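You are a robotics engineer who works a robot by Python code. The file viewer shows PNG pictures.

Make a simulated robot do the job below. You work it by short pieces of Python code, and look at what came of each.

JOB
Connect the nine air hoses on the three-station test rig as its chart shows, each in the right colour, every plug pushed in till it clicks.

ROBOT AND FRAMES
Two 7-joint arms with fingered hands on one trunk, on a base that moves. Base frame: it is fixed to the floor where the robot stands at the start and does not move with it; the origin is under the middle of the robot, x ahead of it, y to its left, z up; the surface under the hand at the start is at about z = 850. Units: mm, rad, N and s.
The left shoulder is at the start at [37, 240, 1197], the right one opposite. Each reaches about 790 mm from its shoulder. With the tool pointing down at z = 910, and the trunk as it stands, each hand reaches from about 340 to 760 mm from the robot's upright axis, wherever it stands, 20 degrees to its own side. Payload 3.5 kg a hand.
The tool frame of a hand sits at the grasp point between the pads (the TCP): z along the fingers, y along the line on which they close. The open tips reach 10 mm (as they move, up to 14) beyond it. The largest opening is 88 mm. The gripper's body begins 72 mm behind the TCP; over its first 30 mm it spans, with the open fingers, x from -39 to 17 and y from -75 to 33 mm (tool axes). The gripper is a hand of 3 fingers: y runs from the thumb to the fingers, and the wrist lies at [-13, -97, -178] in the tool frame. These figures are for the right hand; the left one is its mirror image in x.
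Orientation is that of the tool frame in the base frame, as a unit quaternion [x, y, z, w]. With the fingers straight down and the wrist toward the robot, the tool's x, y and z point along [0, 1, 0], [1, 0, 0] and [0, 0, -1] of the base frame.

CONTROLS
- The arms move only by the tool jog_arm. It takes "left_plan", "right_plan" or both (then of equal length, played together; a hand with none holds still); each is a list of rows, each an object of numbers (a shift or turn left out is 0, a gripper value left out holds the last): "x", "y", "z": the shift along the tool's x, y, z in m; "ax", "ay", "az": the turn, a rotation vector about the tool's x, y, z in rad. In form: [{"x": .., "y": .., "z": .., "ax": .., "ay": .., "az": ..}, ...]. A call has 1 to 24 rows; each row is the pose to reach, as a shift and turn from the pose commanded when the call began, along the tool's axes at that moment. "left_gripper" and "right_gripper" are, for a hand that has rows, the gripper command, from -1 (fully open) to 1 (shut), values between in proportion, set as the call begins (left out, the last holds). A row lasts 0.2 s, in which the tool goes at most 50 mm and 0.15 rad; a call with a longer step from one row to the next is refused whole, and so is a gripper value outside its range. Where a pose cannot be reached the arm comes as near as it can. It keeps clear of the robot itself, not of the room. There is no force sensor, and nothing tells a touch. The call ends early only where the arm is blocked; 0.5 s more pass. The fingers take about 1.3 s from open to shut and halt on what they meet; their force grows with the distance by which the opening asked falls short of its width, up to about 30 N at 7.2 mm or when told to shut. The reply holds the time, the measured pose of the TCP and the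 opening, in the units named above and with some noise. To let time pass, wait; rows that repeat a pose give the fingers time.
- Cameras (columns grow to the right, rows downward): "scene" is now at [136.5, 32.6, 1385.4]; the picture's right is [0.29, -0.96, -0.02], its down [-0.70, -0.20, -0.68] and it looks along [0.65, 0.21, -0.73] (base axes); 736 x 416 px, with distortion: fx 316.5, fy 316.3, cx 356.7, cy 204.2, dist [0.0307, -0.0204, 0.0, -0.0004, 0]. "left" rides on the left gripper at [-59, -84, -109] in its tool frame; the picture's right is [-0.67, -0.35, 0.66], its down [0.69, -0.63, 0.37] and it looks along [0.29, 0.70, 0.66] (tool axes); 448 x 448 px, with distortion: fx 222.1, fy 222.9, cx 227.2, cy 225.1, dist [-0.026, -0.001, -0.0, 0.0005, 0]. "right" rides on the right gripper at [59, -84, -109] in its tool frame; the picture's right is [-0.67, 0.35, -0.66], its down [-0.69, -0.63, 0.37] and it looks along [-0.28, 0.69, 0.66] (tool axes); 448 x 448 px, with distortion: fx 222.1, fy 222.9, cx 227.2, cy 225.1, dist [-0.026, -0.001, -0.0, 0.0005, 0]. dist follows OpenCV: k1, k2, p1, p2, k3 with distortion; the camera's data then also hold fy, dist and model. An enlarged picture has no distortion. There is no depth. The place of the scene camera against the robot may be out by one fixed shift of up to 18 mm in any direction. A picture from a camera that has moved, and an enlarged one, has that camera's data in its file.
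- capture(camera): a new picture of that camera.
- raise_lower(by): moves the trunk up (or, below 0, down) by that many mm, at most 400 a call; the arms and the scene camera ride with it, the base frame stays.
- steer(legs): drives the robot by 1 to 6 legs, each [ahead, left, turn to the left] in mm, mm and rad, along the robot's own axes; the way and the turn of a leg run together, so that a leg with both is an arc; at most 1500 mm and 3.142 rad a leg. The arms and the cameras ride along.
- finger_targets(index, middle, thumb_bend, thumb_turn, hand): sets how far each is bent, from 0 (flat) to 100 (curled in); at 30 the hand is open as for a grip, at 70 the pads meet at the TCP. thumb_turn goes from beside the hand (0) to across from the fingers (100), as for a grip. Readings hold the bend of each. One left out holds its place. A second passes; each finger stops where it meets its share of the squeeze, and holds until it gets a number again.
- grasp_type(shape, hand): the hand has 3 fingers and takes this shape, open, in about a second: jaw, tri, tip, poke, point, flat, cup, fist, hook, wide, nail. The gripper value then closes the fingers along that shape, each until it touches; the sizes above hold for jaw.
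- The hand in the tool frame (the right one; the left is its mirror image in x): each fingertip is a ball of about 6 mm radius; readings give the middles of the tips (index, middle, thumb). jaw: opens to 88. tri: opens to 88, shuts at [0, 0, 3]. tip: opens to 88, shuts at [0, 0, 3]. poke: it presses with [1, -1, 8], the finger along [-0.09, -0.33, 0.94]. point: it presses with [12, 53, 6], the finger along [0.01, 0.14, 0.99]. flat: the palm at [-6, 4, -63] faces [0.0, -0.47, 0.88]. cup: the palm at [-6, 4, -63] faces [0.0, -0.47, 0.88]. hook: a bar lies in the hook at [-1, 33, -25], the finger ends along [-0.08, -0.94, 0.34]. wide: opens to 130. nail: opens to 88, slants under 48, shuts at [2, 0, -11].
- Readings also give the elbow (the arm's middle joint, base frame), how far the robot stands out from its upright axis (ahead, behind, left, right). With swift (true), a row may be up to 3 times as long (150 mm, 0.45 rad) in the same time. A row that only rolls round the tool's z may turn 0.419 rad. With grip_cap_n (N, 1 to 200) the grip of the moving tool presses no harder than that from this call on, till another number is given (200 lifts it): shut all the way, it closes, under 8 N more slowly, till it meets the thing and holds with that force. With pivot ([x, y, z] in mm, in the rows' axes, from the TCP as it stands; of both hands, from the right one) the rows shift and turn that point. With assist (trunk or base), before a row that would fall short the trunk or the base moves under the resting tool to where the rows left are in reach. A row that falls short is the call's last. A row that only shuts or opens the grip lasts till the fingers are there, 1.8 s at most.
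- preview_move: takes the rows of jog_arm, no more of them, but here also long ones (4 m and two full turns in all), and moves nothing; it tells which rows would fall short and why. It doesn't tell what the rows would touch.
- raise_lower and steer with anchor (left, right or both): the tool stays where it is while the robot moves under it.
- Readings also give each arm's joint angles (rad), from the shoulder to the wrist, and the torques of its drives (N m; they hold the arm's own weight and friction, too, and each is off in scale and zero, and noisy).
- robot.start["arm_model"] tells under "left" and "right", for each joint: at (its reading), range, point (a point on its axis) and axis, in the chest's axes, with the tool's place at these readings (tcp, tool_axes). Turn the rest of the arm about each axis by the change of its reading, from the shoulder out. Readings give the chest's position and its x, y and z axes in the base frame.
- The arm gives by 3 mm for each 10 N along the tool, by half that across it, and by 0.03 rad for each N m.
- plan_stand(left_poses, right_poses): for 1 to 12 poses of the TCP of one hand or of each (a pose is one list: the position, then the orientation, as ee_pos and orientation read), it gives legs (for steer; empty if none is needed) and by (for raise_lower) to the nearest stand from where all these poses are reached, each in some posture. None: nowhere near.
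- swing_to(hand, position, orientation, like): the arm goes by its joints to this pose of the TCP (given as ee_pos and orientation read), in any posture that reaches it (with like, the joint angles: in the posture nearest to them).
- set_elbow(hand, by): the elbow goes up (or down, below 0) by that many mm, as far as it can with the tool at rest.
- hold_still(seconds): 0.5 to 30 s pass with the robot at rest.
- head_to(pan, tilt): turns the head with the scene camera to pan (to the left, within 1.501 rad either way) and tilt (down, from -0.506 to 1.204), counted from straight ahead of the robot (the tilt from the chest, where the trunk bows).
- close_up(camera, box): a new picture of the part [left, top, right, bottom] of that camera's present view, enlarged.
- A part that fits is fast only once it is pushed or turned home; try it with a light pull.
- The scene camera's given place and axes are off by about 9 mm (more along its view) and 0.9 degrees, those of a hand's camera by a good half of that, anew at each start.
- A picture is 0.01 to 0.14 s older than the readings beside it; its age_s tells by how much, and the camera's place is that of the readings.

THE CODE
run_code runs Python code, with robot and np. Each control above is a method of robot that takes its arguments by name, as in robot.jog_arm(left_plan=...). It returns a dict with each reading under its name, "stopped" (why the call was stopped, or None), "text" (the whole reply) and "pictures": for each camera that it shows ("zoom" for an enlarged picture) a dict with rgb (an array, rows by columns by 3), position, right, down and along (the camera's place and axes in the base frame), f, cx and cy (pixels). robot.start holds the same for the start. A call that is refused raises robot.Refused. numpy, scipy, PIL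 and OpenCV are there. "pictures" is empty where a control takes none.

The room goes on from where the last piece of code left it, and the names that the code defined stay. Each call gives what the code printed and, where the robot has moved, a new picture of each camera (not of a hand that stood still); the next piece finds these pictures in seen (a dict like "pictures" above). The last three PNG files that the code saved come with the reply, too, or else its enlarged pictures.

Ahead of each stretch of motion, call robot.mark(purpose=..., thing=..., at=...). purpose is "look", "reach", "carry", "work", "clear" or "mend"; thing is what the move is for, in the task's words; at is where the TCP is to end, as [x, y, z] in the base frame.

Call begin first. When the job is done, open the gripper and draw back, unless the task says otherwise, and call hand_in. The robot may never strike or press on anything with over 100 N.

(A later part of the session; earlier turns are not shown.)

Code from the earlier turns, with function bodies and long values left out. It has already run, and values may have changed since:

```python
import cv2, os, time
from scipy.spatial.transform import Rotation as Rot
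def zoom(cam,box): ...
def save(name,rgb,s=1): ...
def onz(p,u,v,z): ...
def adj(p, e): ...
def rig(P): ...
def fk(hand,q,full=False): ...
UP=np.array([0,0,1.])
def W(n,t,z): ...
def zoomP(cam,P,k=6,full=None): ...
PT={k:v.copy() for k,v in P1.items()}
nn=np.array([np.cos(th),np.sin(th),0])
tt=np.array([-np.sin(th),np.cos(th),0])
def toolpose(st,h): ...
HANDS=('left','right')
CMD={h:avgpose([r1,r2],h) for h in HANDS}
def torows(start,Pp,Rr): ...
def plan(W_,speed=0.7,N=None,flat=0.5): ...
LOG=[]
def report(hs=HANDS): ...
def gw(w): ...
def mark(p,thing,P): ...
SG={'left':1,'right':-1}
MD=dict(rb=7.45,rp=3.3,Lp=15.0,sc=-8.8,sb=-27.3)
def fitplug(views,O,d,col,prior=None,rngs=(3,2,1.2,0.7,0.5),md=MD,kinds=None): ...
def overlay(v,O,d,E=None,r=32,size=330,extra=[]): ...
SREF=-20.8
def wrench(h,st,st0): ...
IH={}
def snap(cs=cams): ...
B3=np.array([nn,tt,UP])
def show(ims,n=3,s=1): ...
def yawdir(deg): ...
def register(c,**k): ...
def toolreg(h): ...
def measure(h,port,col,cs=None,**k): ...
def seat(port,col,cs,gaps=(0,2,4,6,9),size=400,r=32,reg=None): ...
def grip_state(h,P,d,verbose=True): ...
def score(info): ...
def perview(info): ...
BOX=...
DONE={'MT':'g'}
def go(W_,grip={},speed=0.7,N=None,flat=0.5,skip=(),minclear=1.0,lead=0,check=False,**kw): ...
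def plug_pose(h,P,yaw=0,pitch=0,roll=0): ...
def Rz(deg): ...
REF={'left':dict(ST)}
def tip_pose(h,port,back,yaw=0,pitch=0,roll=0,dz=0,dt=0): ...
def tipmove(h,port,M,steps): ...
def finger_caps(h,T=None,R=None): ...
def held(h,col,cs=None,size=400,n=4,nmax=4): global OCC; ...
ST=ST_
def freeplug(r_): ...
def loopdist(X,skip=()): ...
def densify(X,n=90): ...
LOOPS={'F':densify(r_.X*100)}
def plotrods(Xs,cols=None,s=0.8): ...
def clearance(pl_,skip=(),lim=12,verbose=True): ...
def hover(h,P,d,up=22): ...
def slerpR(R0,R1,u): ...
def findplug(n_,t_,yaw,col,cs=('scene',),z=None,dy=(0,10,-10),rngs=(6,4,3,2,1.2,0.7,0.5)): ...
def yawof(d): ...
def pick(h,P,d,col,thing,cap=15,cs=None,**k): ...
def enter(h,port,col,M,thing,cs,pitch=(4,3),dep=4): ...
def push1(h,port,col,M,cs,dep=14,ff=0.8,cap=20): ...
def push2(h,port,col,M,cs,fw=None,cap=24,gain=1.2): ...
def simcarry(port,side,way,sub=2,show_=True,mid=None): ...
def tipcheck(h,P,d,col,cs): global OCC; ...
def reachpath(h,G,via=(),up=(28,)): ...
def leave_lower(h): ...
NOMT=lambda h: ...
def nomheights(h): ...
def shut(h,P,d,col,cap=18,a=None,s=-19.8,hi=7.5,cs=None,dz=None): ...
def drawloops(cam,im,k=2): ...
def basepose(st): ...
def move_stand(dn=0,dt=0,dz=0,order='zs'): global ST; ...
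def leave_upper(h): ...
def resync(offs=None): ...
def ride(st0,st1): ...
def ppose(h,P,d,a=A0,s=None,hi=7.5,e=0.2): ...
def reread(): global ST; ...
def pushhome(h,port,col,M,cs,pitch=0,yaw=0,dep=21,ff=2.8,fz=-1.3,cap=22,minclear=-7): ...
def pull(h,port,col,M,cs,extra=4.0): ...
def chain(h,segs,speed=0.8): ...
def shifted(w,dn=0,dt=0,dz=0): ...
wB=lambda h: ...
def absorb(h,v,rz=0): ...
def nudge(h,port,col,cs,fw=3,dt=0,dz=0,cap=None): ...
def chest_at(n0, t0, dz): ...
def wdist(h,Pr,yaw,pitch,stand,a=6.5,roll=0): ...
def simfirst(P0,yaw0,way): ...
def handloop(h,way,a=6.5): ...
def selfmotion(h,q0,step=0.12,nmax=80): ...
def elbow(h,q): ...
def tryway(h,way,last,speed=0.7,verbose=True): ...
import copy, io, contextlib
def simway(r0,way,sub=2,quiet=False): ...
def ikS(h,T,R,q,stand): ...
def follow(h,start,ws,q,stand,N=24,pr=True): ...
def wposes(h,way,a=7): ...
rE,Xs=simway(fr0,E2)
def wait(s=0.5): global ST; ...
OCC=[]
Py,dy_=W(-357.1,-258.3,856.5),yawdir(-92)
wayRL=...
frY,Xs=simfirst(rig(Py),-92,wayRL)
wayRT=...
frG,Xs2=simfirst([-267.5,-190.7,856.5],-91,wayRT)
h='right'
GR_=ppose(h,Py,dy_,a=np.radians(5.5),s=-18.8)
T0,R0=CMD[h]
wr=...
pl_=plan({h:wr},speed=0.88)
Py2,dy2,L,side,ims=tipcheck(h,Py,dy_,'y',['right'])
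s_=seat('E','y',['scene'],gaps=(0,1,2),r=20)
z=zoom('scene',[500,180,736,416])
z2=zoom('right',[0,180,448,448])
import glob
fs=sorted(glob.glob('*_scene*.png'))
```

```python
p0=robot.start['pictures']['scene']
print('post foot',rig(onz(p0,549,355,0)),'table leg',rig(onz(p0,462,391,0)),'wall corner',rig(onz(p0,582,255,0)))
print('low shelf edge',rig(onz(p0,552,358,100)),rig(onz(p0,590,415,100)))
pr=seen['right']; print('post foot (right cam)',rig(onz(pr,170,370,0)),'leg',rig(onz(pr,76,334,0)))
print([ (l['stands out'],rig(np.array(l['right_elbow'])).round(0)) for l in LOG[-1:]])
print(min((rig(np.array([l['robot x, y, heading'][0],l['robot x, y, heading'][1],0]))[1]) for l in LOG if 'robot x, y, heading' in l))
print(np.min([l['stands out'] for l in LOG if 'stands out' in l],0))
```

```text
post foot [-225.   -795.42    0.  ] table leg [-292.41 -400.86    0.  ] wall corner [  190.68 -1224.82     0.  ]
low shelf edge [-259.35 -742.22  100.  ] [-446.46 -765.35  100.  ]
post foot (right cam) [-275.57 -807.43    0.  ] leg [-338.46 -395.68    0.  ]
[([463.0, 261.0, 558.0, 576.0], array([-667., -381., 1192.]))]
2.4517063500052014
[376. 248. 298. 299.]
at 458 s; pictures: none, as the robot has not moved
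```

```python
BOX['shelf']=([-1500,-1300,0],[-215,-765,2000])
def elbS(h,q,stand):
    c,p=chest_at(*stand); return c+Rot.from_euler('y',p,degrees=True).as_matrix()@fk(h,q,True)[2][3]
st0=np.array([-603,118,135.]); st1=np.array([-590,-190,135.]); st2=np.array([-590,-190,-10.])
wR=wposes('right',wayRL,6)
qR,_=follow('right',CMD['right'],wR[:3],np.array(ST['right_joint angles']),st0); qL=np.array(ST['left_joint angles'])
for s_ in [st0+(st1-st0)*u for u in np.linspace(0,1,7)]+[st1+(st2-st1)*u for u in np.linspace(0,1,4)[1:]]:
    qR,o1=ikS('right',*wR[2],qR,s_); qL,o2=ikS('left',*CMD['left'],qL,s_)
    print(s_.round(0),o1,qR.round(2),elbS('right',qR,s_).round(0),'|',o2,qL.round(2),elbS('left',qL,s_).round(0))
wR2=wposes('right',[([-140,-200,890],-20,4,7),([-85,-178,888],-5,3.5,12),([-49,-170,885],0,3,13),([-21,-170,885],0,0,13)],6)
q,_=follow('right',wR[2],wR2,qR,st2); print(elbS('right',q,st2).round(0))
wG=wposes('right',[([-70,-185,915],0,0,10),([-180,-210,920],-45,0,4),([-267,-191,885],-90,0,0),([-267,-191,857],-91,0,0)],6)
q,_=follow('right',wR2[-1],wG,q,st2); print(elbS('right',q,st2).round(0), wdist('right',[-267,-191,857],-91,0,st2))
wT=wposes('right',[(p,y,pt,r) for (p,y,pt,_),r in zip(wayRT,(0,3,6,10,11,11,11))],6)
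q,_=follow('right',wG[-1],wT,q,st2); print(elbS('right',q,st2).round(0), wdist('right',[-21,-218,885],0,0,st2,a=5,roll=11),wdist('right',[-21,-170,885],0,0,st2,a=5,roll=13))
```

```text
bad [] end q [ 0.59  1.31 -1.33  1.73  0.94 -0.26  0.18] max step [0.07 0.02 0.08 0.03 0.06 0.04 0.08]
[-603.  118.  135.] True [ 0.59  1.31 -1.33  1.73  0.94 -0.26  0.18] [-479. -397. 1264.] | True [ 1.58  1.37 -1.93  2.18  0.98 -0.66  1.12] [-407.  593. 1418.]
[-601.   67.  135.] True [ 0.47  1.21 -1.14  1.82  0.81 -0.48  0.35] [-482. -438. 1229.] | True [ 1.61  1.49 -2.02  2.14  1.05 -0.51  0.88] [-438.  560. 1426.]
[-599.   15.  135.] True [ 0.44  1.09 -1.07  1.88  0.72 -0.67  0.49] [-474. -473. 1198.] | True [ 1.69  1.58 -2.16  2.07  1.26 -0.36  0.52] [-463.  518. 1435.]
[-596.  -36.  135.] True [ 0.44  0.96 -1.05  1.9   0.67 -0.84  0.59] [-462. -500. 1168.] | True [ 1.78  1.65 -2.31  1.97  1.75 -0.28 -0.08] [-481.  472. 1440.]
[-594.  -87.  135.] True [ 0.45  0.81 -1.05  1.9   0.63 -0.98  0.68] [-447. -520. 1141.] | True [ 1.64  1.73 -2.18  1.85  2.23 -0.37 -0.61] [-500.  430. 1429.]
[-592. -139.  135.] True [ 0.47  0.67 -1.07  1.87  0.6  -1.11  0.75] [-433. -534. 1118.] | True [ 1.48  1.76 -2.04  1.7   2.57 -0.49 -0.94] [-509.  383. 1421.]
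[-590. -190.  135.] True [ 0.5   0.51 -1.09  1.8   0.56 -1.21  0.8 ] [-419. -544. 1101.] | True [ 1.36  1.75 -1.95  1.52  2.83 -0.64 -1.17] [-506.  334. 1413.]
[-590. -190.   87.] True [ 0.54  0.55 -1.03  1.97  0.68 -1.4   0.86] [-405. -551. 1059.] | True [ 1.52  1.87 -1.95  1.58  2.69 -0.76 -0.96] [-525.  334. 1378.]
[-590. -190.   38.] True [ 0.59  0.56 -0.96  2.12  0.81 -1.61  0.94] [-386. -553. 1015.] | True [ 1.64  1.97 -1.88  1.62  2.6  -0.92 -0.78] [-540.  334. 1334.]
[-590. -190.  -10.] True [ 0.67  0.55 -0.88  2.24  0.98 -1.83  1.04] [-363. -548.  974.] | True [ 1.73  2.04 -1.78  1.63  2.58 -1.1  -0.63] [-548.  333. 1287.]
   bad [] end q [ 1.1   0.34 -0.75  0.97  1.95 -1.22 -0.82] max step [0.04 0.04 0.02 0.12 0.09 0.07 0.13]
[-271. -456. 1052.]
   bad [] end q [ 0.54  0.17 -1.06  2.1   0.94 -2.67  2.23] max step [0.19 0.15 0.08 0.18 0.24 0.21 0.2 ]
[-404. -441.  919.] 345
   bad [] end q [ 1.26  0.58 -1.24  1.05  2.37 -0.97 -1.  ] max step [0.08 0.1  0.08 0.17 0.35 0.16 0.39]
[-257. -506. 1109.] 555 564
at 458 s; pictures: none, as the robot has not moved
```

```python
r=shut('right',Py2,dy2,'y',cap=20,s=-18.6,cs=['right'])
print(ST['right_bend'],wrench('right',ST,LOG[-2]))
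okgrip=ST['right_width']<13
if okgrip:
    IH[h]=(np.array([2.4,-1.2,4.0]),np.array([-0.995,0.0,0.1]))
    mark('carry','yellow hose plug to RIGHT LIFT port',tip_pose(h,'RL',13,0,3,13)[0])
    ws=[plug_pose(h,W(*p),y,pt,ro) for p,y,pt,ro in [([-356,-258,867],-91,1.5,0),([-310,-254,890],-76,4,0),([-235,-238,893],-52,4,1),([-175,-215,892],-33,4,4)]]
    go({h:ws},speed=0.55,lead=1,minclear=-5)
    O,d,ims=held(h,'y',['right','scene'],n=6); print(np.array(ST['right_fingertips']))
    show(ims,2)
else: show(r[-1],2)
```

```text
correct along -1.6 side 0.0 dz -0.3
right at [-356.7 -260.   859.6] off [-0.3 -1.6 -0.9] [ 0.5 -0.1  0.6] w 10.9 q [-0.41  1.08 -0.48  2.06  0.2  -0.83  1.26] elbow [-668. -377. 1192.]
   fit 41.2 of 43; next other pose []
right holds at [-358.17 -257.59  857.07] yaw -93.7 pitch 1.3 inl {'right': 43} w 10.9
   in tool [ 2.2 -1.3  2.3] [-1.   -0.04  0.06] | s [-24.2 -10.1 -18.6] side [ 10.7  12.6 -10.7] above [-0.5  0.1 -0.3] e=-0.3 heights [7.5 8.4 7.6]
   tips [[5.2, 9.6, 2.6], [-8.9, 10.9, 2.9], [0.4, -12.0, 2.8]] [6.4 8.3 8.2]
[67.0, 66.0, 65.0, 100.0] (array([0.22, 0.68, 0.18]), array([-0.12,  0.19, -0.1 ]))
right at [-175.4 -215.3  897.7] off [-2.3 -0.1  1.3] [0.3 0.3 0.5] w 6.6 q [ 1.18  1.18 -2.12  1.55  0.87  0.28  0.16] elbow [-385. -355. 1315.]
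   fit 24.4 of 57; next other pose [(24.1, array([-1.7, -0.1,  1.1]))]
right holds at [-177.44 -213.99  894.93] yaw -43.5 pitch 13.7 inl {'right': 12, 'scene': 15} w 6.6
   in tool [ 3.1 -0.5  1.8] [-0.98 -0.17 -0.09] | s [-23.6 -11.1 -13. ] side [ 8.6 13.3 -7.6] above [-0.5 -3.2 -0.5] e=-1.0 heights [45.5 46.4 46.4]
[[ 4.3  8.5  2.6]
 [-9.  10.9  4.1]
 [-3.3 -9.3  1.6]]
at 464 s; pictures: scene, right, v214.png
```

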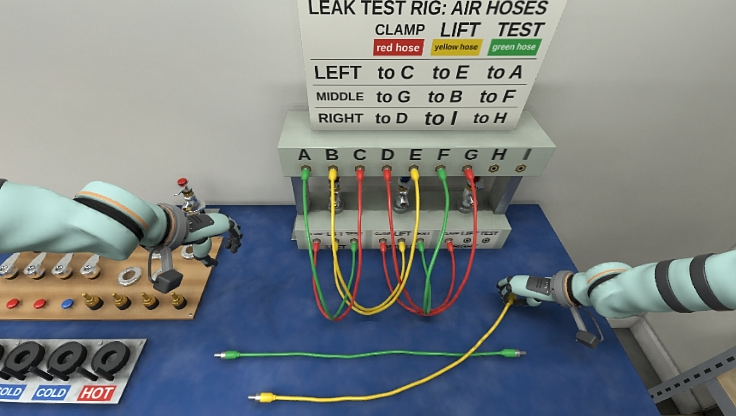

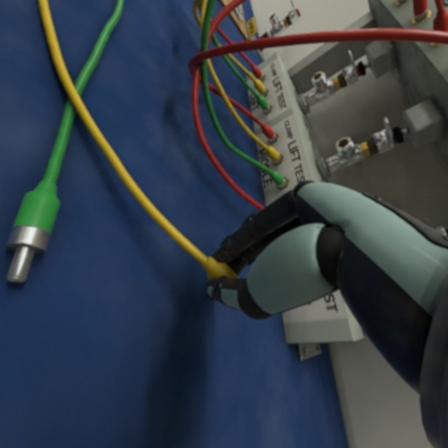

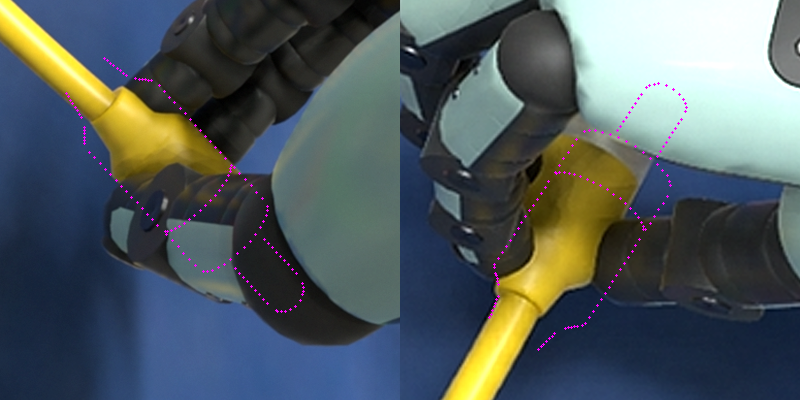

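```python
def refit(h,col,cs,xs=(2,-3,-6),tls=(6,-4,14),yys=(0.0,-0.15,0.12),show_=True):
    global OCC
    Tn,Rn=toolreg(h); sx=SG[h]; Pc=Tn+Rn@np.array([0,-1,4.])
    reg={c:register(c,near=Pc,nmax=5,verbose=False) for c in cs}
    vs=[adj(zoomP(c,Pc,k=4 if c==h else 6),reg[c]) for c in cs]; OCC=finger_caps(h); res=[]
    for x in xs:
        for tl in tls:
            for yy in yys:
                di=np.array([sx*np.cos(np.radians(tl)),yy,np.sin(np.radians(tl))]); di/=np.linalg.norm(di); d0=Rn@di; P0=Tn+Rn@np.array([-sx*x,-0.8,3.8])
                try: O_,d_,info=fitplug(vs,P0-d0*SREF,d0,col,rngs=(3,2,1.2,0.7,0.5),prior=lambda O,d:np.r_[(d-d0)/0.15,(O+d*SREF-P0)/4])
                except Exception as e: continue
                res.append((score(info),perview(info),O_,d_))
    OCC=[]; res.sort(key=lambda r:-r[0]); s_,pv,O,d=res[0]
    print('refit',[(round(r[0]),((r[2]+r[3]*SREF-Tn)@Rn).round(1),(r[3]@Rn).round(2)) for r in res[:4]],pv)
    print('plug at',rig(O+d*SREF),'yaw %.1f pitch %.1f'%(yawof(d),np.degrees(np.arcsin(d[2])))); grip_state(h,O+d*SREF,d)
    return O,d,[overlay(v,O,d,r=32,size=400)*1.35 for v in vs]
O,d,ims=refit(h,'y',['right','scene']); show(ims,2)
```

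```text
refit [(61, array([-4.1,  0.8,  4.2]), array([-0.99, -0.1 , -0.07])), (61, array([-4.1,  0.8,  4.2]), array([-0.99, -0.1 , -0.07])), (61, array([-4.1,  0.8,  4.2]), array([-0.99, -0.1 , -0.07])), (61, array([-4.1,  0.8,  4.2]), array([-0.99, -0.1 , -0.07]))] [26, 37]
plug at [-170.36 -216.87  893.84] yaw -39.2 pitch 12.7
   in tool [-4.1  0.8  4.2] [-0.99 -0.1  -0.07] | s [-29.8 -17.  -20.4] side [  6.8  10.6 -10.1] above [ 2.2 -0.1  2.6] e=2.0 heights [45.5 46.4 46.5]
at 464 s; pictures: v215.png
```

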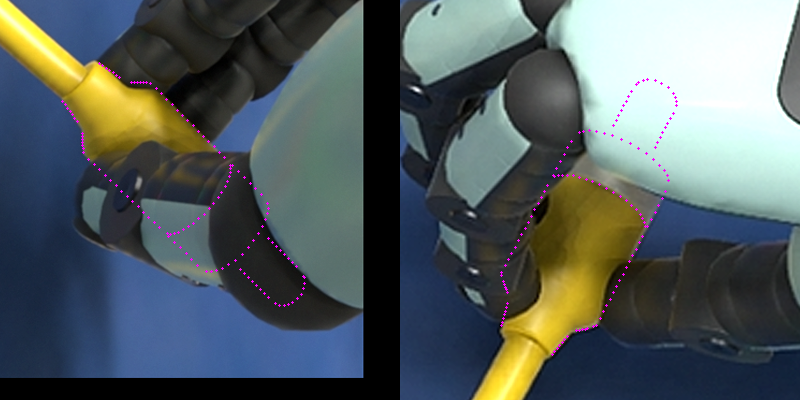

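```python
offs={hh:toolpose(ST,hh)[0]-CMD[hh][0] for hh in HANDS}
v=basepose(ST)[1].T@(nn*14+tt*(-313))
mark('carry','yellow hose plug to RIGHT LIFT port',tip_pose(h,'RL',13,0,3,13)[0])
ST=robot.steer(legs=[[float(v[0]),float(v[1]),0.0]],anchor='both'); LOG.append({k:v for k,v in ST.items() if k!='pictures'})
print(ST['stopped'],ST['text'][:200] if ST['stopped'] else ''); snap(); report()
print('base',rig(basepose(ST)[0])[:2].round(1),'heading',round(np.degrees(ST['robot x, y, heading'][2]-np.arctan2(nn[1],nn[0])),2),'chest',rig(np.array(ST['chest position'])).round(1),ST['stands out'])
O,d,ims=refit(h,'y',['right','scene'],xs=(-4,-7),tls=(-4,4,-12),yys=(-0.1,0.05)); show(ims,2)
```

```text
None 
left at [-186.8  343.2 1086.9] off [-2.1 -0.1  0.6] [ 0.3 -0.5 -0. ] w 24.9 q [ 1.73  1.68 -2.21  2.08  1.38 -0.35  0.33] elbow [-476.  506. 1436.]
right at [-175.8 -216.2  898.6] off [-2.8 -1.   2.2] [ 0.7 -0.   0.4] w 6.6 q [ 0.75  1.07 -1.39  1.75  0.87 -0.36  0.24] elbow [-411. -477. 1231.]
base [-593.6   -8.1] heading -0.27 chest [-623.4   -7.8 1329.4] [457.0, 259.0, 586.0, 541.0]
refit [(42, array([-4.5,  0.7,  4. ]), array([-0.98, -0.15, -0.12])), (42, array([-4.5,  0.7,  3.9]), array([-0.98, -0.15, -0.12])), (34, array([-4.6,  1.6,  4.9]), array([-1.  , -0.06, -0.02])), (34, array([-4.6,  1.6,  5. ]), array([-1.  , -0.06, -0.02]))] [23, 23]
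plug at [-171.07 -217.99  894.69] yaw -42.6 pitch 15.2
   in tool [-4.   0.4  3.9] [-0.98 -0.15 -0.12] | s [-30.1 -17.5 -19.8] side [ 6.7 11.1 -9.7] above [ 2.4 -0.6  2.2] e=1.7 heights [46.1 47.  46.9]
at 467 s; pictures: scene, v216.png
```

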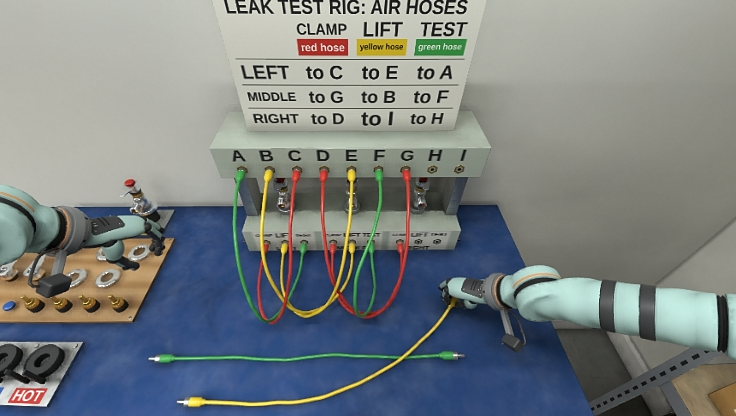

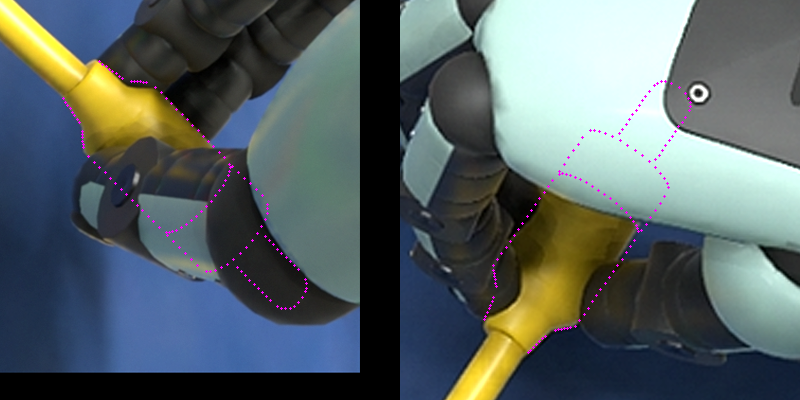

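```python
print(ST['text'][:1500])
```

```text
clock: 467.2
left_ee_pos: [310.6, 486.1, 1086.9]
left_orientation: [0.76, 0.647, 0.045, -0.035]
left_width: 24.9
left_shape: jaw
left_bend: [59.0, 59.0, 58.0, 100.0]
left_fingertips: [[-5.1, 17.9, 2.5], [8.6, 17.9, 3.2], [-0.2, -18.7, 1.9]]
left_joint angles: [1.728, 1.679, -2.211, 2.082, 1.379, -0.346, 0.328]
left_joint torques: [8.68, 1.33, 4.58, -0.75, 0.03, 0.2, 0.03]
left_elbow: [-21.0, 507.3, 1435.7]
right_ee_pos: [563.6, -12.9, 898.6]
right_orientation: [0.06, 0.994, 0.035, 0.084]
right_width: 6.6
right_shape: jaw
right_bend: [68.0, 65.0, 66.0, 100.0]
right_fingertips: [[4.3, 8.5, 2.6], [-9.0, 10.9, 4.1], [-3.3, -9.3, 1.6]]
right_joint angles: [0.747, 1.072, -1.389, 1.751, 0.866, -0.356, 0.241]
right_joint torques: [10.1, 6.35, 5.35, 1.52, -0.11, 0.34, 0.11]
right_elbow: [465.1, -350.3, 1230.9]
trunk travel left (down, up): [-403.0, 52.0]
robot x, y, heading: [96.9, -7.1, 0.445]
stands out: [457.0, 259.0, 586.0, 541.0]
chest position: [70.0, -19.8, 1329.4]
chest axes: [[0.9028, 0.43, -0.01], [-0.43, 0.9028, 0.001], [0.0095, 0.0034, 0.9999]]
head pan, tilt: [-0.002, 0.759]
cut short: leg 1
at 467 s; pictures: none, as the robot has not moved
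```

```python
qL=np.array(ST['left_joint angles']); sm=selfmotion('left',qL,step=0.12)
stA=np.array([-593.6,-8.1,133.]); 
for q in sm[::4]:
    q2=q.copy(); mx=np.zeros(7); ok_=True
    for u in np.linspace(0,1,11):
        qn,ok=ikS('left',*CMD['left'],q2,stA+(st1-stA)*u); ok_&=ok
        if u>0: mx=np.maximum(mx,np.abs(qn-q2))
        q2=qn
    print(q.round(2),elbow('left',q).round(0),'->',ok_,q2.round(2),mx.max().round(2))
qR=np.array(ST['right_joint angles'])
for u in np.linspace(0,1,4):
    qR,ok=ikS('right',*CMD['right'],qR,stA+(st1-stA)*u); print(ok,qR.round(2),elbS('right',qR,stA+(st1-stA)*u).round(0))
for u in np.linspace(0,1,3)[1:]:
    qR,ok=ikS('right',*CMD['right'],qR,st1+(st2-st1)*u); print(ok,qR.round(2),elbS('right',qR,st1+(st2-st1)*u).round(0))
```

```text
[ 0.45  0.05  0.71  2.07  1.67 -2.83  0.3 ] [-429.  253. 1069.] -> True [ 0.64  0.39  1.1   1.51  1.56 -2.78 -0.18] 0.08
[ 0.33  0.23  0.55  2.07  1.62 -2.54  0.26] [-458.  306. 1064.] -> True [ 0.47  0.51  0.88  1.51  1.64 -2.5  -0.19] 0.07
[ 0.21  0.48  0.37  2.06  1.59 -2.19  0.24] [-492.  374. 1080.] -> True [ 0.31  0.68  0.67  1.5   1.71 -2.19 -0.23] 0.07
[ 0.14  0.75  0.2   2.05  1.58 -1.84  0.24] [-518.  439. 1120.] -> True [ 0.18  0.88  0.46  1.49  1.79 -1.87 -0.29] 0.07
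[ 0.1   1.03  0.04  2.05  1.57 -1.49  0.24] [-532.  489. 1181.] -> True [ 0.08  1.1   0.26  1.48  1.9  -1.55 -0.37] 0.07
[ 0.12  1.31 -0.17  2.05  1.57 -1.16  0.24] [-532.  519. 1253.] -> True [ 0.03  1.32  0.04  1.48  2.04 -1.25 -0.48] 0.08
[ 0.26  1.53 -0.45  2.06  1.56 -0.88  0.24] [-523.  528. 1317.] -> True [ 0.08  1.54 -0.26  1.48  2.24 -0.99 -0.63] 0.1
[ 0.51  1.65 -0.79  2.08  1.54 -0.7   0.25] [-513.  525. 1357.] -> True [ 0.31  1.69 -0.67  1.5   2.45 -0.81 -0.81] 0.12
[ 0.81  1.71 -1.14  2.09  1.51 -0.59  0.26] [-505.  521. 1382.] -> True [ 0.62  1.75 -1.07  1.51  2.59 -0.73 -0.94] 0.14
[ 1.12  1.72 -1.5   2.09  1.47 -0.51  0.27] [-497.  516. 1399.] -> True [ 0.91  1.76 -1.42  1.52  2.68 -0.69 -1.03] 0.16
[ 1.43  1.72 -1.86  2.09  1.43 -0.44  0.29] [-490.  511. 1416.] -> True [ 1.17  1.76 -1.72  1.52  2.76 -0.66 -1.1 ] 0.18
[ 1.73  1.68 -2.21  2.08  1.38 -0.35  0.33] [-480.  503. 1434.] -> True [ 1.36  1.75 -1.95  1.52  2.83 -0.64 -1.17] 0.22
[ 1.99  1.6  -2.54  2.07  1.26 -0.22  0.44] [-466.  490. 1458.] -> True [ 1.36  1.75 -1.95  1.52  2.83 -0.64 -1.17] 0.35
True [ 0.74  1.05 -1.39  1.73  0.87 -0.37  0.25] [-408. -476. 1224.]
True [ 0.69  0.9  -1.28  1.74  0.78 -0.57  0.38] [-399. -508. 1189.]
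True [ 0.69  0.74 -1.24  1.71  0.72 -0.72  0.49] [-385. -531. 1161.]
True [ 0.7   0.56 -1.23  1.64  0.68 -0.84  0.56] [-371. -545. 1141.]
True [ 0.79  0.66 -1.15  1.9   0.81 -1.08  0.68] [-347. -565. 1091.]
True [ 0.92  0.73 -1.06  2.09  0.99 -1.3   0.81] [-317. -575. 1046.]
at 467 s; pictures: none, as the robot has not moved
```

```python
def did(r):
    global ST
    ST=r; LOG.append({k:v for k,v in ST.items() if k!='pictures'})
    last=ST['text'].split('\n')[-1]
    print(ST['clock'],ST['stopped'],last if not last.startswith('head') else '')
def where():
    print('base',rig(basepose(ST)[0])[:2].round(1),'heading',round(np.degrees(ST['robot x, y, heading'][2]-np.arctan2(nn[1],nn[0])),2),'chest',rig(np.array(ST['chest position'])).round(1),ST['stands out'],ST['trunk travel left (down, up)'])
did(robot.set_elbow(hand='left',by=-200))
b=rig(basepose(ST)[0]); v=basepose(ST)[1].T@(nn*(-589-b[0])+tt*(-193-b[1]))
did(robot.steer(legs=[[float(v[0]),float(v[1]),0.0]],anchor='both'))
snap(); report(); where()
O,d,ims=refit(h,'y',['right','scene'],xs=(-4,-7),tls=(-4,4,-12),yys=(-0.1,0.05)); show(ims,2)
```

```text
469.6 None 
474.5 None 
left at [-187.4  344.7 1086.2] off [-2.7  1.4 -0.1] [ 0.1 -0.5  0.1] w 24.9 q [-0.03  1.3   0.14  1.51  2.03 -1.3  -0.46] elbow [-556.  338. 1250.]
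right at [-175.9 -214.2  897.6] off [-2.8  0.9  1.2] [ 0.6 -0.1  0.6] w 6.6 q [ 0.7   0.58 -1.22  1.68  0.68 -0.85  0.57] elbow [-370. -551. 1135.]
base [-594.7 -194.3] heading -0.1 chest [-618.1 -191.9 1327.2] [452.0, 259.0, 641.0, 421.0] [-402.0, 53.0]
refit [(43, array([-4.3,  0.3,  3.2]), array([-0.98, -0.15, -0.11])), (43, array([-4.3,  0.4,  3.2]), array([-0.98, -0.15, -0.1 ])), (43, array([-4.3,  0.3,  3.2]), array([-0.98, -0.15, -0.11])), (31, array([-4.2,  2.5,  4.9]), array([-1.  ,  0.03,  0.04]))] [26, 19]
plug at [-170.9  -216.95  895.05] yaw -42.6 pitch 14.8
   in tool [-4.1  0.2  3.5] [-0.98 -0.15 -0.11] | s [-30.2 -17.7 -21.1] side [  6.9  11.4 -10.3] above [ 1.9 -1.   1.4] e=1.1 heights [46.1 47.  46.2]
at 474 s; pictures: scene, v217.png
```

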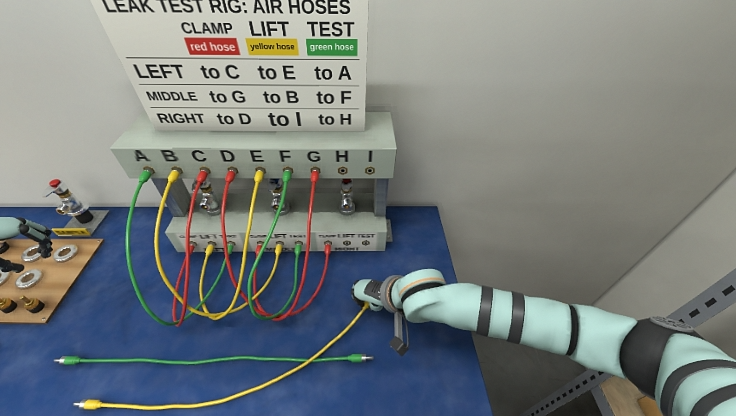

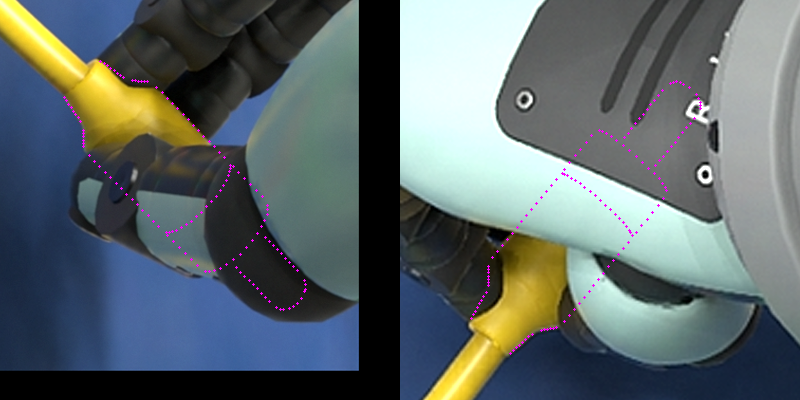

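```python
def allseats(ports,c='scene',size=260,r=20,n=5):
    ims=[]; out={}
    for p in ports:
        with contextlib.redirect_stdout(io.StringIO()):
            s_=seat(p,DONE[p],[c],gaps=(0,1,2),r=r,size=size)
        out[p]=round(float(s_[0]),2); print(p,DONE[p],out[p],(B3@(s_[1]-PT[p]))[1:].round(2),s_[4],end=' | '); im=np.clip(s_[3][0],0,255).astype(np.uint8); cv2.putText(im,p,(4,20),0,0.7,(255,255,255),2); ims.append(im)
    print(); show(ims,n); return out
g1=allseats(['A','B','C','D','E','F','G','LC','LL','LT','MC','ML','MT','RC'])
did(robot.raise_lower(by=-140,anchor='both'))
snap(); report(); where()
g2=allseats(['A','B','C','D','E','F','G','LC','LL','LT','MC','ML','MT','RC'])
```

```text
A g 0.73 [-0.07 -0.08] [69] | B y 0.22 [-0.01 -0.05] [69] | C r 0.77 [-0.04 -0.08] [63] | D r 1.13 [ 0.07 -0.03] [62] | E y 0.27 [-0.08 -0.07] [58] | F g 0.59 [ 0.07 -0.03] [56] | G r 0.98 [ 0.07 -0.04] [55] | LC r 0.41 [0.04 0.02] [48] | LL y 0.57 [0.09 0.02] [63] | LT g 0.74 [0.17 0.1 ] [36] | MC r 1.45 [-0.17 -0.07] [46] | ML y 0.73 [ 0.05 -0.01] [67] | MT g 0.99 [-0.06 -0.  ] [69] | RC r 1.13 [-0.08 -0.03] [71] | 
477.2 None 
left at [-186.5  345.1 1087.9] off [-1.8  1.8  1.6] [ 0.2 -0.7  0.1] w 24.9 q [-0.2   1.54  0.57  1.58  2.32 -1.52 -0.27] elbow [-547.  349. 1188.]
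right at [-174.5 -214.4  898.3] off [-1.4  0.8  1.9] [ 0.6 -0.1  0.6] w 6.5 q [ 0.94  0.74 -1.07  2.12  0.99 -1.29  0.83] elbow [-315. -580. 1046.]
base [-594.7 -194.3] heading -0.1 chest [-589.6 -190.8 1185.9] [452.0, 259.0, 647.0, 449.0] [-262.0, 193.0]
A g 0.55 [-0.02 -0.04] [71] | B y 0.15 [0.05 0.08] [64] | C r 0.62 [ 0.08 -0.03] [62] | D r 1.18 [0.05 0.03] [60] | E y 0.22 [-0.03 -0.01] [60] | F g 0.64 [-0.01 -0.05] [49] | G r 0.75 [ 0.08 -0.07] [56] | LC r 0.51 [-0.04 -0.06] [71] | LL y 0.49 [-0.02  0.01] [63] | LT g 0.75 [-0.    0.04] [58] | MC r 1.57 [ 0.05 -0.02] [65] | ML y 0.91 [0.16 0.09] [60] | MT g 0.76 [-0.08 -0.02] [47] | RC r 0.91 [ 0.03 -0.03] [65] |
at 477 s; pictures: scene, v218.png, v219.png
```

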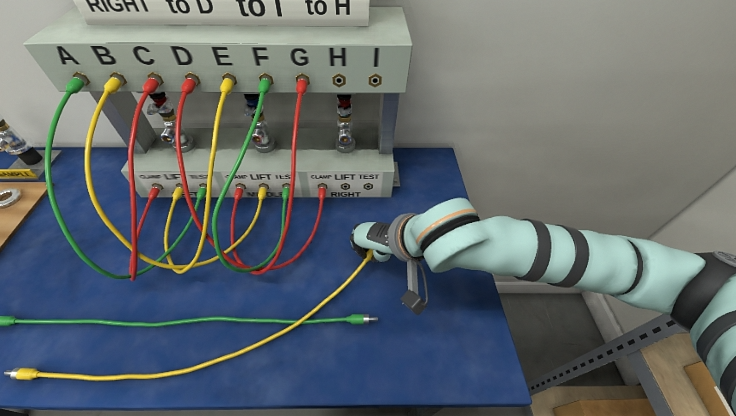

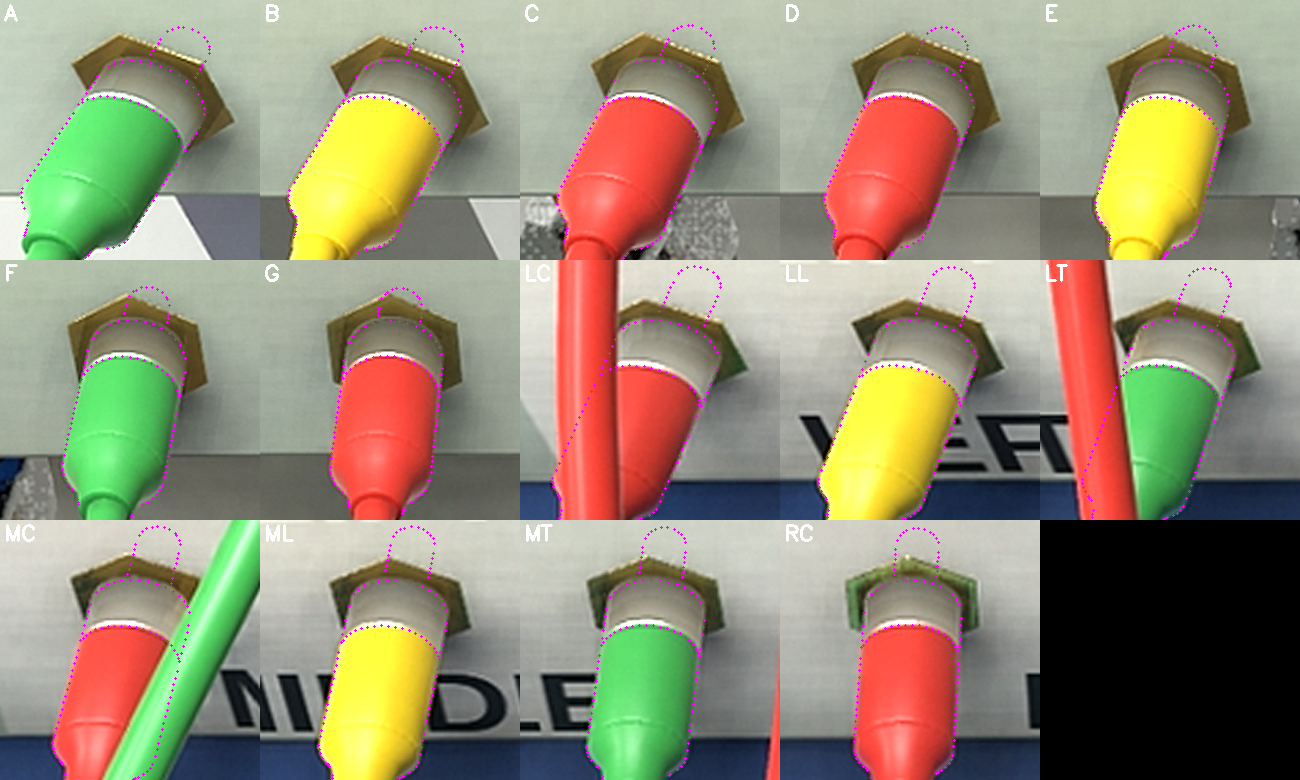

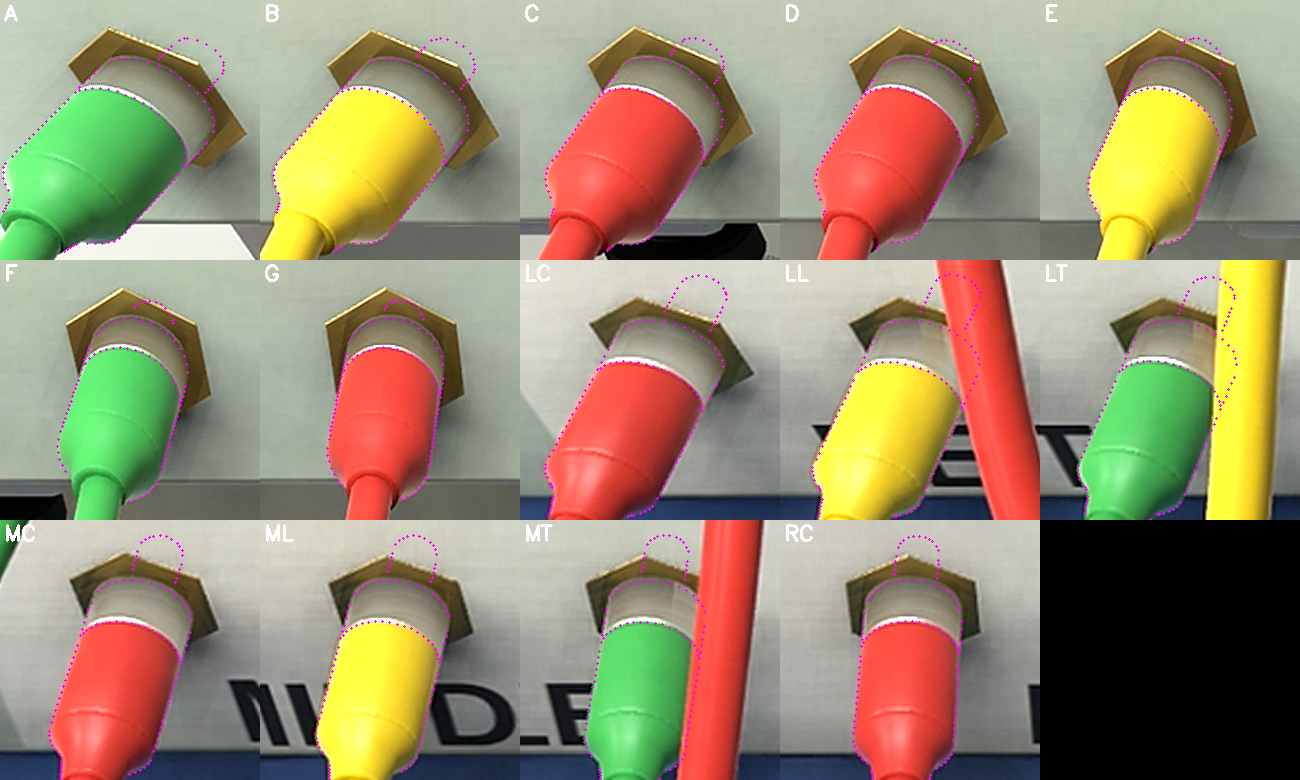

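```python
for hh in HANDS: absorb(hh,B3@(toolpose(ST,hh)[0]-CMD[hh][0]-offs[hh]))
IH[h]=(np.array([-4.1,0.3,3.7]),np.array([-0.985,-0.14,-0.10])/np.linalg.norm([-0.985,-0.14,-0.10]))
way=[([-125,-195,892],-24,12,7),([-82,-177,886],-9,10,11)]
last=tip_pose(h,'RL',13,-4,9,12)
ws,ok=tryway(h,way,last,speed=0.5); assert ok
mark('carry','yellow hose plug to RIGHT LIFT port',last[0])
go({h:ws},speed=0.5,flat=0.5,minclear=0)
O,d,ims=refit(h,'y',['right','scene'],xs=(-4,-7),tls=(-4,4,-12),yys=(-0.15,0.0))
cs=['right','scene']; M=measure(h,'RL','y',cs,n=8); show(ims+M['ims'],4)
```

```text
13 rows; mine True [ 1.16  0.44 -1.    1.1   2.11 -1.15 -0.83] | every row is in reach
right at [ -54.7 -168.4  884.5] off [-2.5  0.5  1.9] [ 0.6 -0.1  0.6] w 5.0 q [ 1.15  0.45 -0.97  1.12  2.11 -1.16 -0.83] elbow [-265. -483. 1069.]
refit [(57, array([-4.1,  1.9,  3.7]), array([-0.99, -0.1 , -0.06])), (57, array([-4.1,  1.9,  3.7]), array([-0.99, -0.1 , -0.06])), (56, array([-4.1,  1.9,  3.7]), array([-0.99, -0.1 , -0.06])), (56, array([-4.1,  1.9,  3.7]), array([-0.99, -0.1 , -0.06]))] [16, 44]
plug at [ -50.21 -165.67  880.09] yaw -0.7 pitch 7.1
   in tool [-3.4  1.3  5.1] [-0.99 -0.1  -0.06] | s [-30.5 -14.5 -23.3] side [  5.    8.9 -10. ] above [2.1 0.6 3.7] e=2.6 heights [32.8 34.1 32.3]
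   fit 42.7 of 75; next other pose [(39.5, array([ 0.1,  0. , -1.2]))]
right holds at [ -46.62 -165.6   875.84] yaw -0.8 pitch 10.0 inl {'right': 3, 'scene': 44} w 5.0
   in tool [-6.6  0.1  9.5] [-0.99 -0.09 -0.11] | s [-33.1 -17.1 -26. ] side [ 6.   9.8 -9. ] above [7.3 5.  8.6] e=7.5 heights [32.8 34.1 32.3]
   RL tip [-11.66   3.91  -2.88] collar [-26.13   4.11  -5.44] | tcp off [-1.44  0.62  1.93]
at 481 s; pictures: scene, right, v220.png
```

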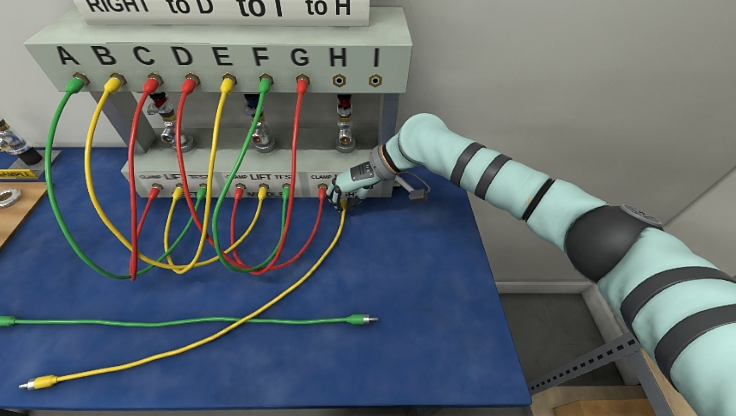

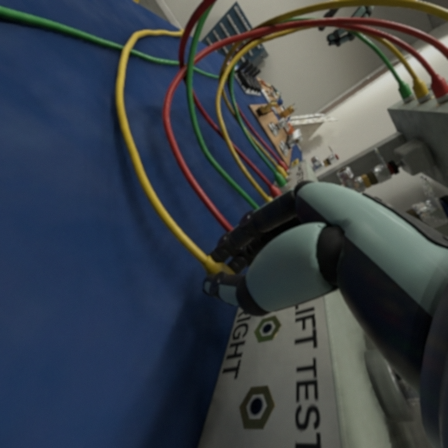

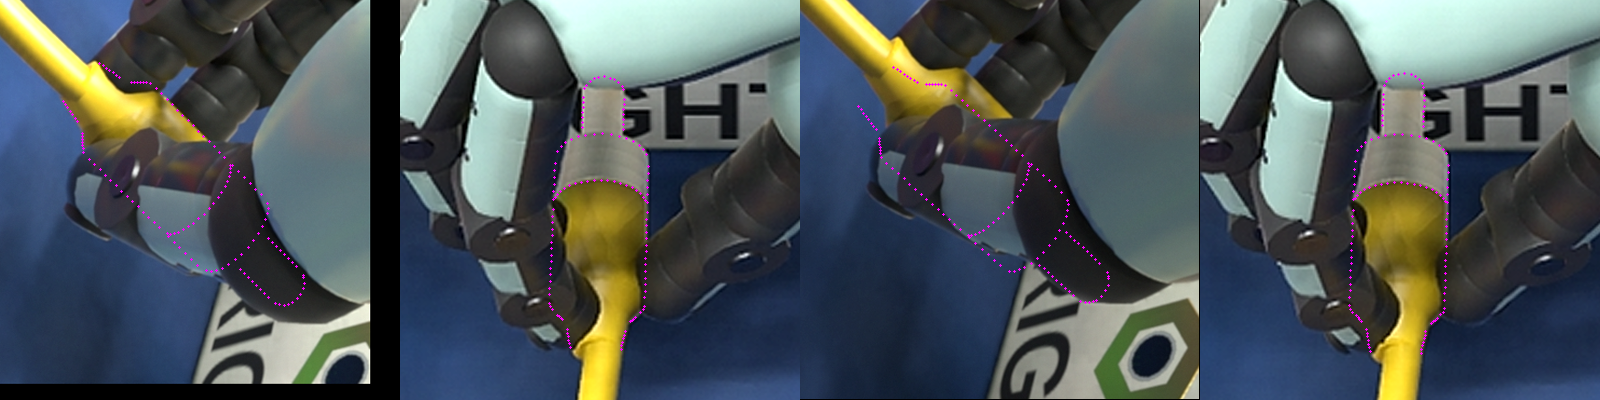

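```python
def meas2(h,port,col,cs,**k):
    O,d,ims=refit(h,col,cs,**k); T,R=toolreg(h)
    print('   %s tip'%port,B3@(O+d*MD['Lp']-PT[port]),'collar',B3@(O-PT[port]),'| tcp off',B3@(T-CMD[h][0]))
    return dict(O=O,d=d,T=T,R=R,ims=ims)
kw=dict(xs=(-4,-6),tls=(-4,3),yys=(-0.15,0.0))
M=meas2(h,'RL','y',cs,**kw)
mark('work','yellow hose plug into RIGHT LIFT port',tipmove(h,'RL',M,[(15,0,0)])[0][0]); REF[h]=dict(ST)
w=tipmove(h,'RL',M,[(-3.5,-1,6)]); w[0]=(w[0][0]+tt*0.3,w[0][1])
go({h:w},N=3,skip=('RL',),minclear=0)
M=meas2(h,'RL','y',cs,**kw); print(wrench(h,ST,REF[h])); show(M['ims'],2)
```

```text
refit [(56, array([-3.2,  1.3,  4.8]), array([-0.99, -0.1 , -0.08])), (56, array([-3.3,  1.3,  4.9]), array([-0.99, -0.1 , -0.08])), (56, array([-3.3,  1.2,  4.9]), array([-0.99, -0.1 , -0.07])), (43, array([-4.4,  0.8,  6.1]), array([-0.99, -0.11,  0.03]))] [16, 47]
plug at [ -50.36 -165.75  880.32] yaw -0.8 pitch 8.5
   in tool [-3.2  1.3  4.8] [-0.99 -0.1  -0.09] | s [-30.3 -14.3 -23.1] side [ 5.1  8.9 -9.9] above [2.  0.2 3.5] e=2.4 heights [32.8 34.1 32.3]
   RL tip [-15.25   3.73   0.68] collar [-29.79   3.94  -1.5 ] | tcp off [-1.47  0.58  1.94]
right at [ -43.6 -172.2  885.9] off [-3.1  0.   2.3] [0.6 0.1 0.8] w 5.0 q [ 1.18  0.41 -0.96  0.99  2.18 -1.24 -0.86] elbow [-259. -465. 1072.]
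refit [(54, array([-3.1,  2.2,  4.7]), array([-0.99, -0.09, -0.08])), (54, array([-3.1,  2.2,  4.8]), array([-0.99, -0.09, -0.08])), (39, array([-4.8,  1.7,  5.7]), array([-0.99, -0.1 , -0.  ])), (34, array([-5.7,  1.8,  4.2]), array([-0.99, -0.07, -0.12]))] [14, 53]
plug at [ -39.23 -169.26  880.64] yaw -0.6 pitch 5.9
   in tool [-3.3  1.3  4.9] [-0.99 -0.09 -0.08] | s [-30.4 -14.4 -23.2] side [ 5.1  9.  -9.9] above [2.1 0.2 3.6] e=2.5 heights [33.6 34.2 32.8]
   RL tip [-3.93  0.38 -0.6 ] collar [-18.55   0.53  -2.11] | tcp off [-1.98  0.41  1.45]
(array([ 2.21, -0.44, -0.75]), array([0.2 , 0.32, 0.31]))
at 482 s; pictures: scene, right, v221.png
```

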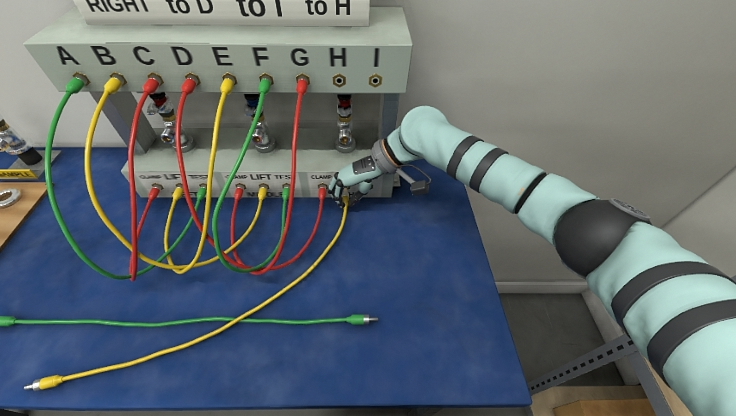

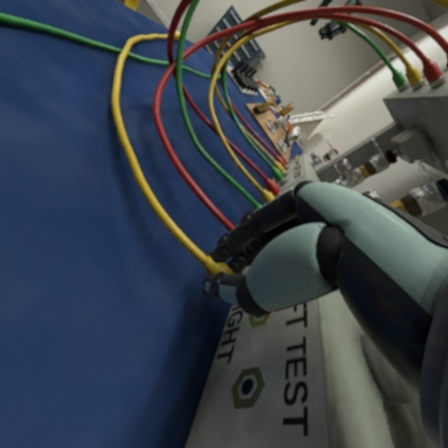

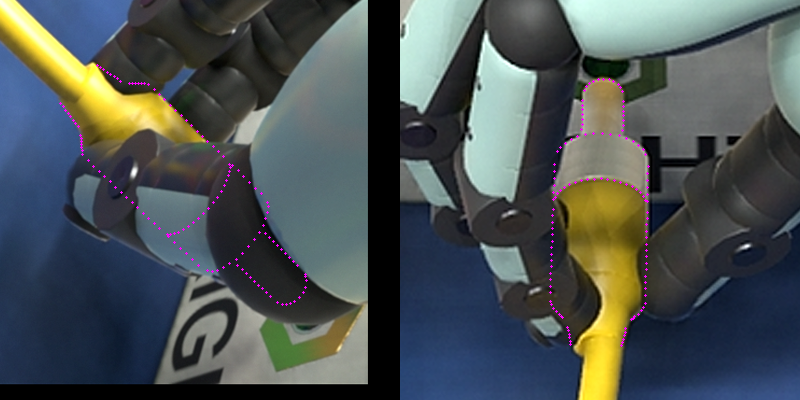

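```python
w=tipmove(h,'RL',M,[(-1,-0.5,5.5),(5,0,4)]); w=[(T-tt*0.2-UP*0.2,R) for T,R in w]
go({h:w},N=3,skip=('RL',),minclear=0)
M=meas2(h,'RL','y',cs,**kw); print(wrench(h,ST,REF[h])); show(M['ims'],2)
for pt in (1,3):
    w=tipmove(h,'RL',M,[(8,0,3),(14,0,pt),(26,0,pt)]); pl_=plan({h:w},N=6); print(clearance(pl_,('RL',)))
    print(robot.preview_move(right_plan=torows(CMD[h],*pl_[h]))['text'][:200].split('\n')[0])
```

```text
clearance: [(11.7, ('right', 'thumbbase', 'base'), 3)]
right at [ -35.  -173.1  887. ] off [-3.5  0.1  1.7] [ 0.6 -0.2  0.2] w 5.0 q [ 1.21  0.37 -0.94  0.88  2.23 -1.3  -0.88] elbow [-254. -458. 1078.]
refit [(59, array([-3.1,  1.9,  4.1]), array([-0.99, -0.09, -0.13])), (48, array([-3.4,  1.7,  4.3]), array([-0.99, -0.09, -0.08])), (43, array([-4.7,  1.3,  5.4]), array([-0.99, -0.1 , -0.01])), (43, array([-4.7,  1.3,  5.4]), array([-0.99, -0.1 , -0.01]))] [10, 58]
plug at [ -32.27 -169.66  882.24] yaw -0.6 pitch 7.0
   in tool [-2.9  1.5  4.5] [-0.99 -0.09 -0.13] | s [-29.8 -13.9 -22.7] side [  5.    8.7 -10. ] above [ 2.  -0.5  3.2] e=2.2 heights [35.  35.2 34.1]
   RL tip [ 2.96 -0.05  1.69] collar [-11.63   0.11  -0.11] | tcp off [-3.4   0.87  1.02]
(array([ 0.74,  0.58, -0.18]), array([0.06, 0.3 , 0.31]))
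   clearance: [(-16.1, ('right', 'wrist', 'pillarR'), 6), (-7.3, ('right', 'pip', 'base'), 6), (-6.8, ('right', 'thumbbase', 'base'), 6), (-6.4, ('right', 'ring', 'pillarR'), 6), (-4.4, ('right', 'tip', 'base'), 6), (-3.2, ('right', 'thumbip', 'base'), 6)]
-16.122287965190665
right hand would fall short: row 6 (row 6: the arm is stretched; short by 7.0 mm and 0.0 rad; the last pose is in reach with the trunk moved by -100.0 mm; with assist the robot looks for a place from 
   clearance: [(-12.3, ('right', 'wrist', 'pillarR'), 6), (-8.0, ('right', 'pip', 'base'), 6), (-7.8, ('right', 'thumbbase', 'base'), 6), (-4.3, ('right', 'tip', 'base'), 6), (-2.8, ('right', 'thumbip', 'base'), 6), (-2.2, ('right', 'ring', 'pillarR'), 6)]
-12.288452611057572
every row is in reach
at 483 s; pictures: scene, right, v222.png
```

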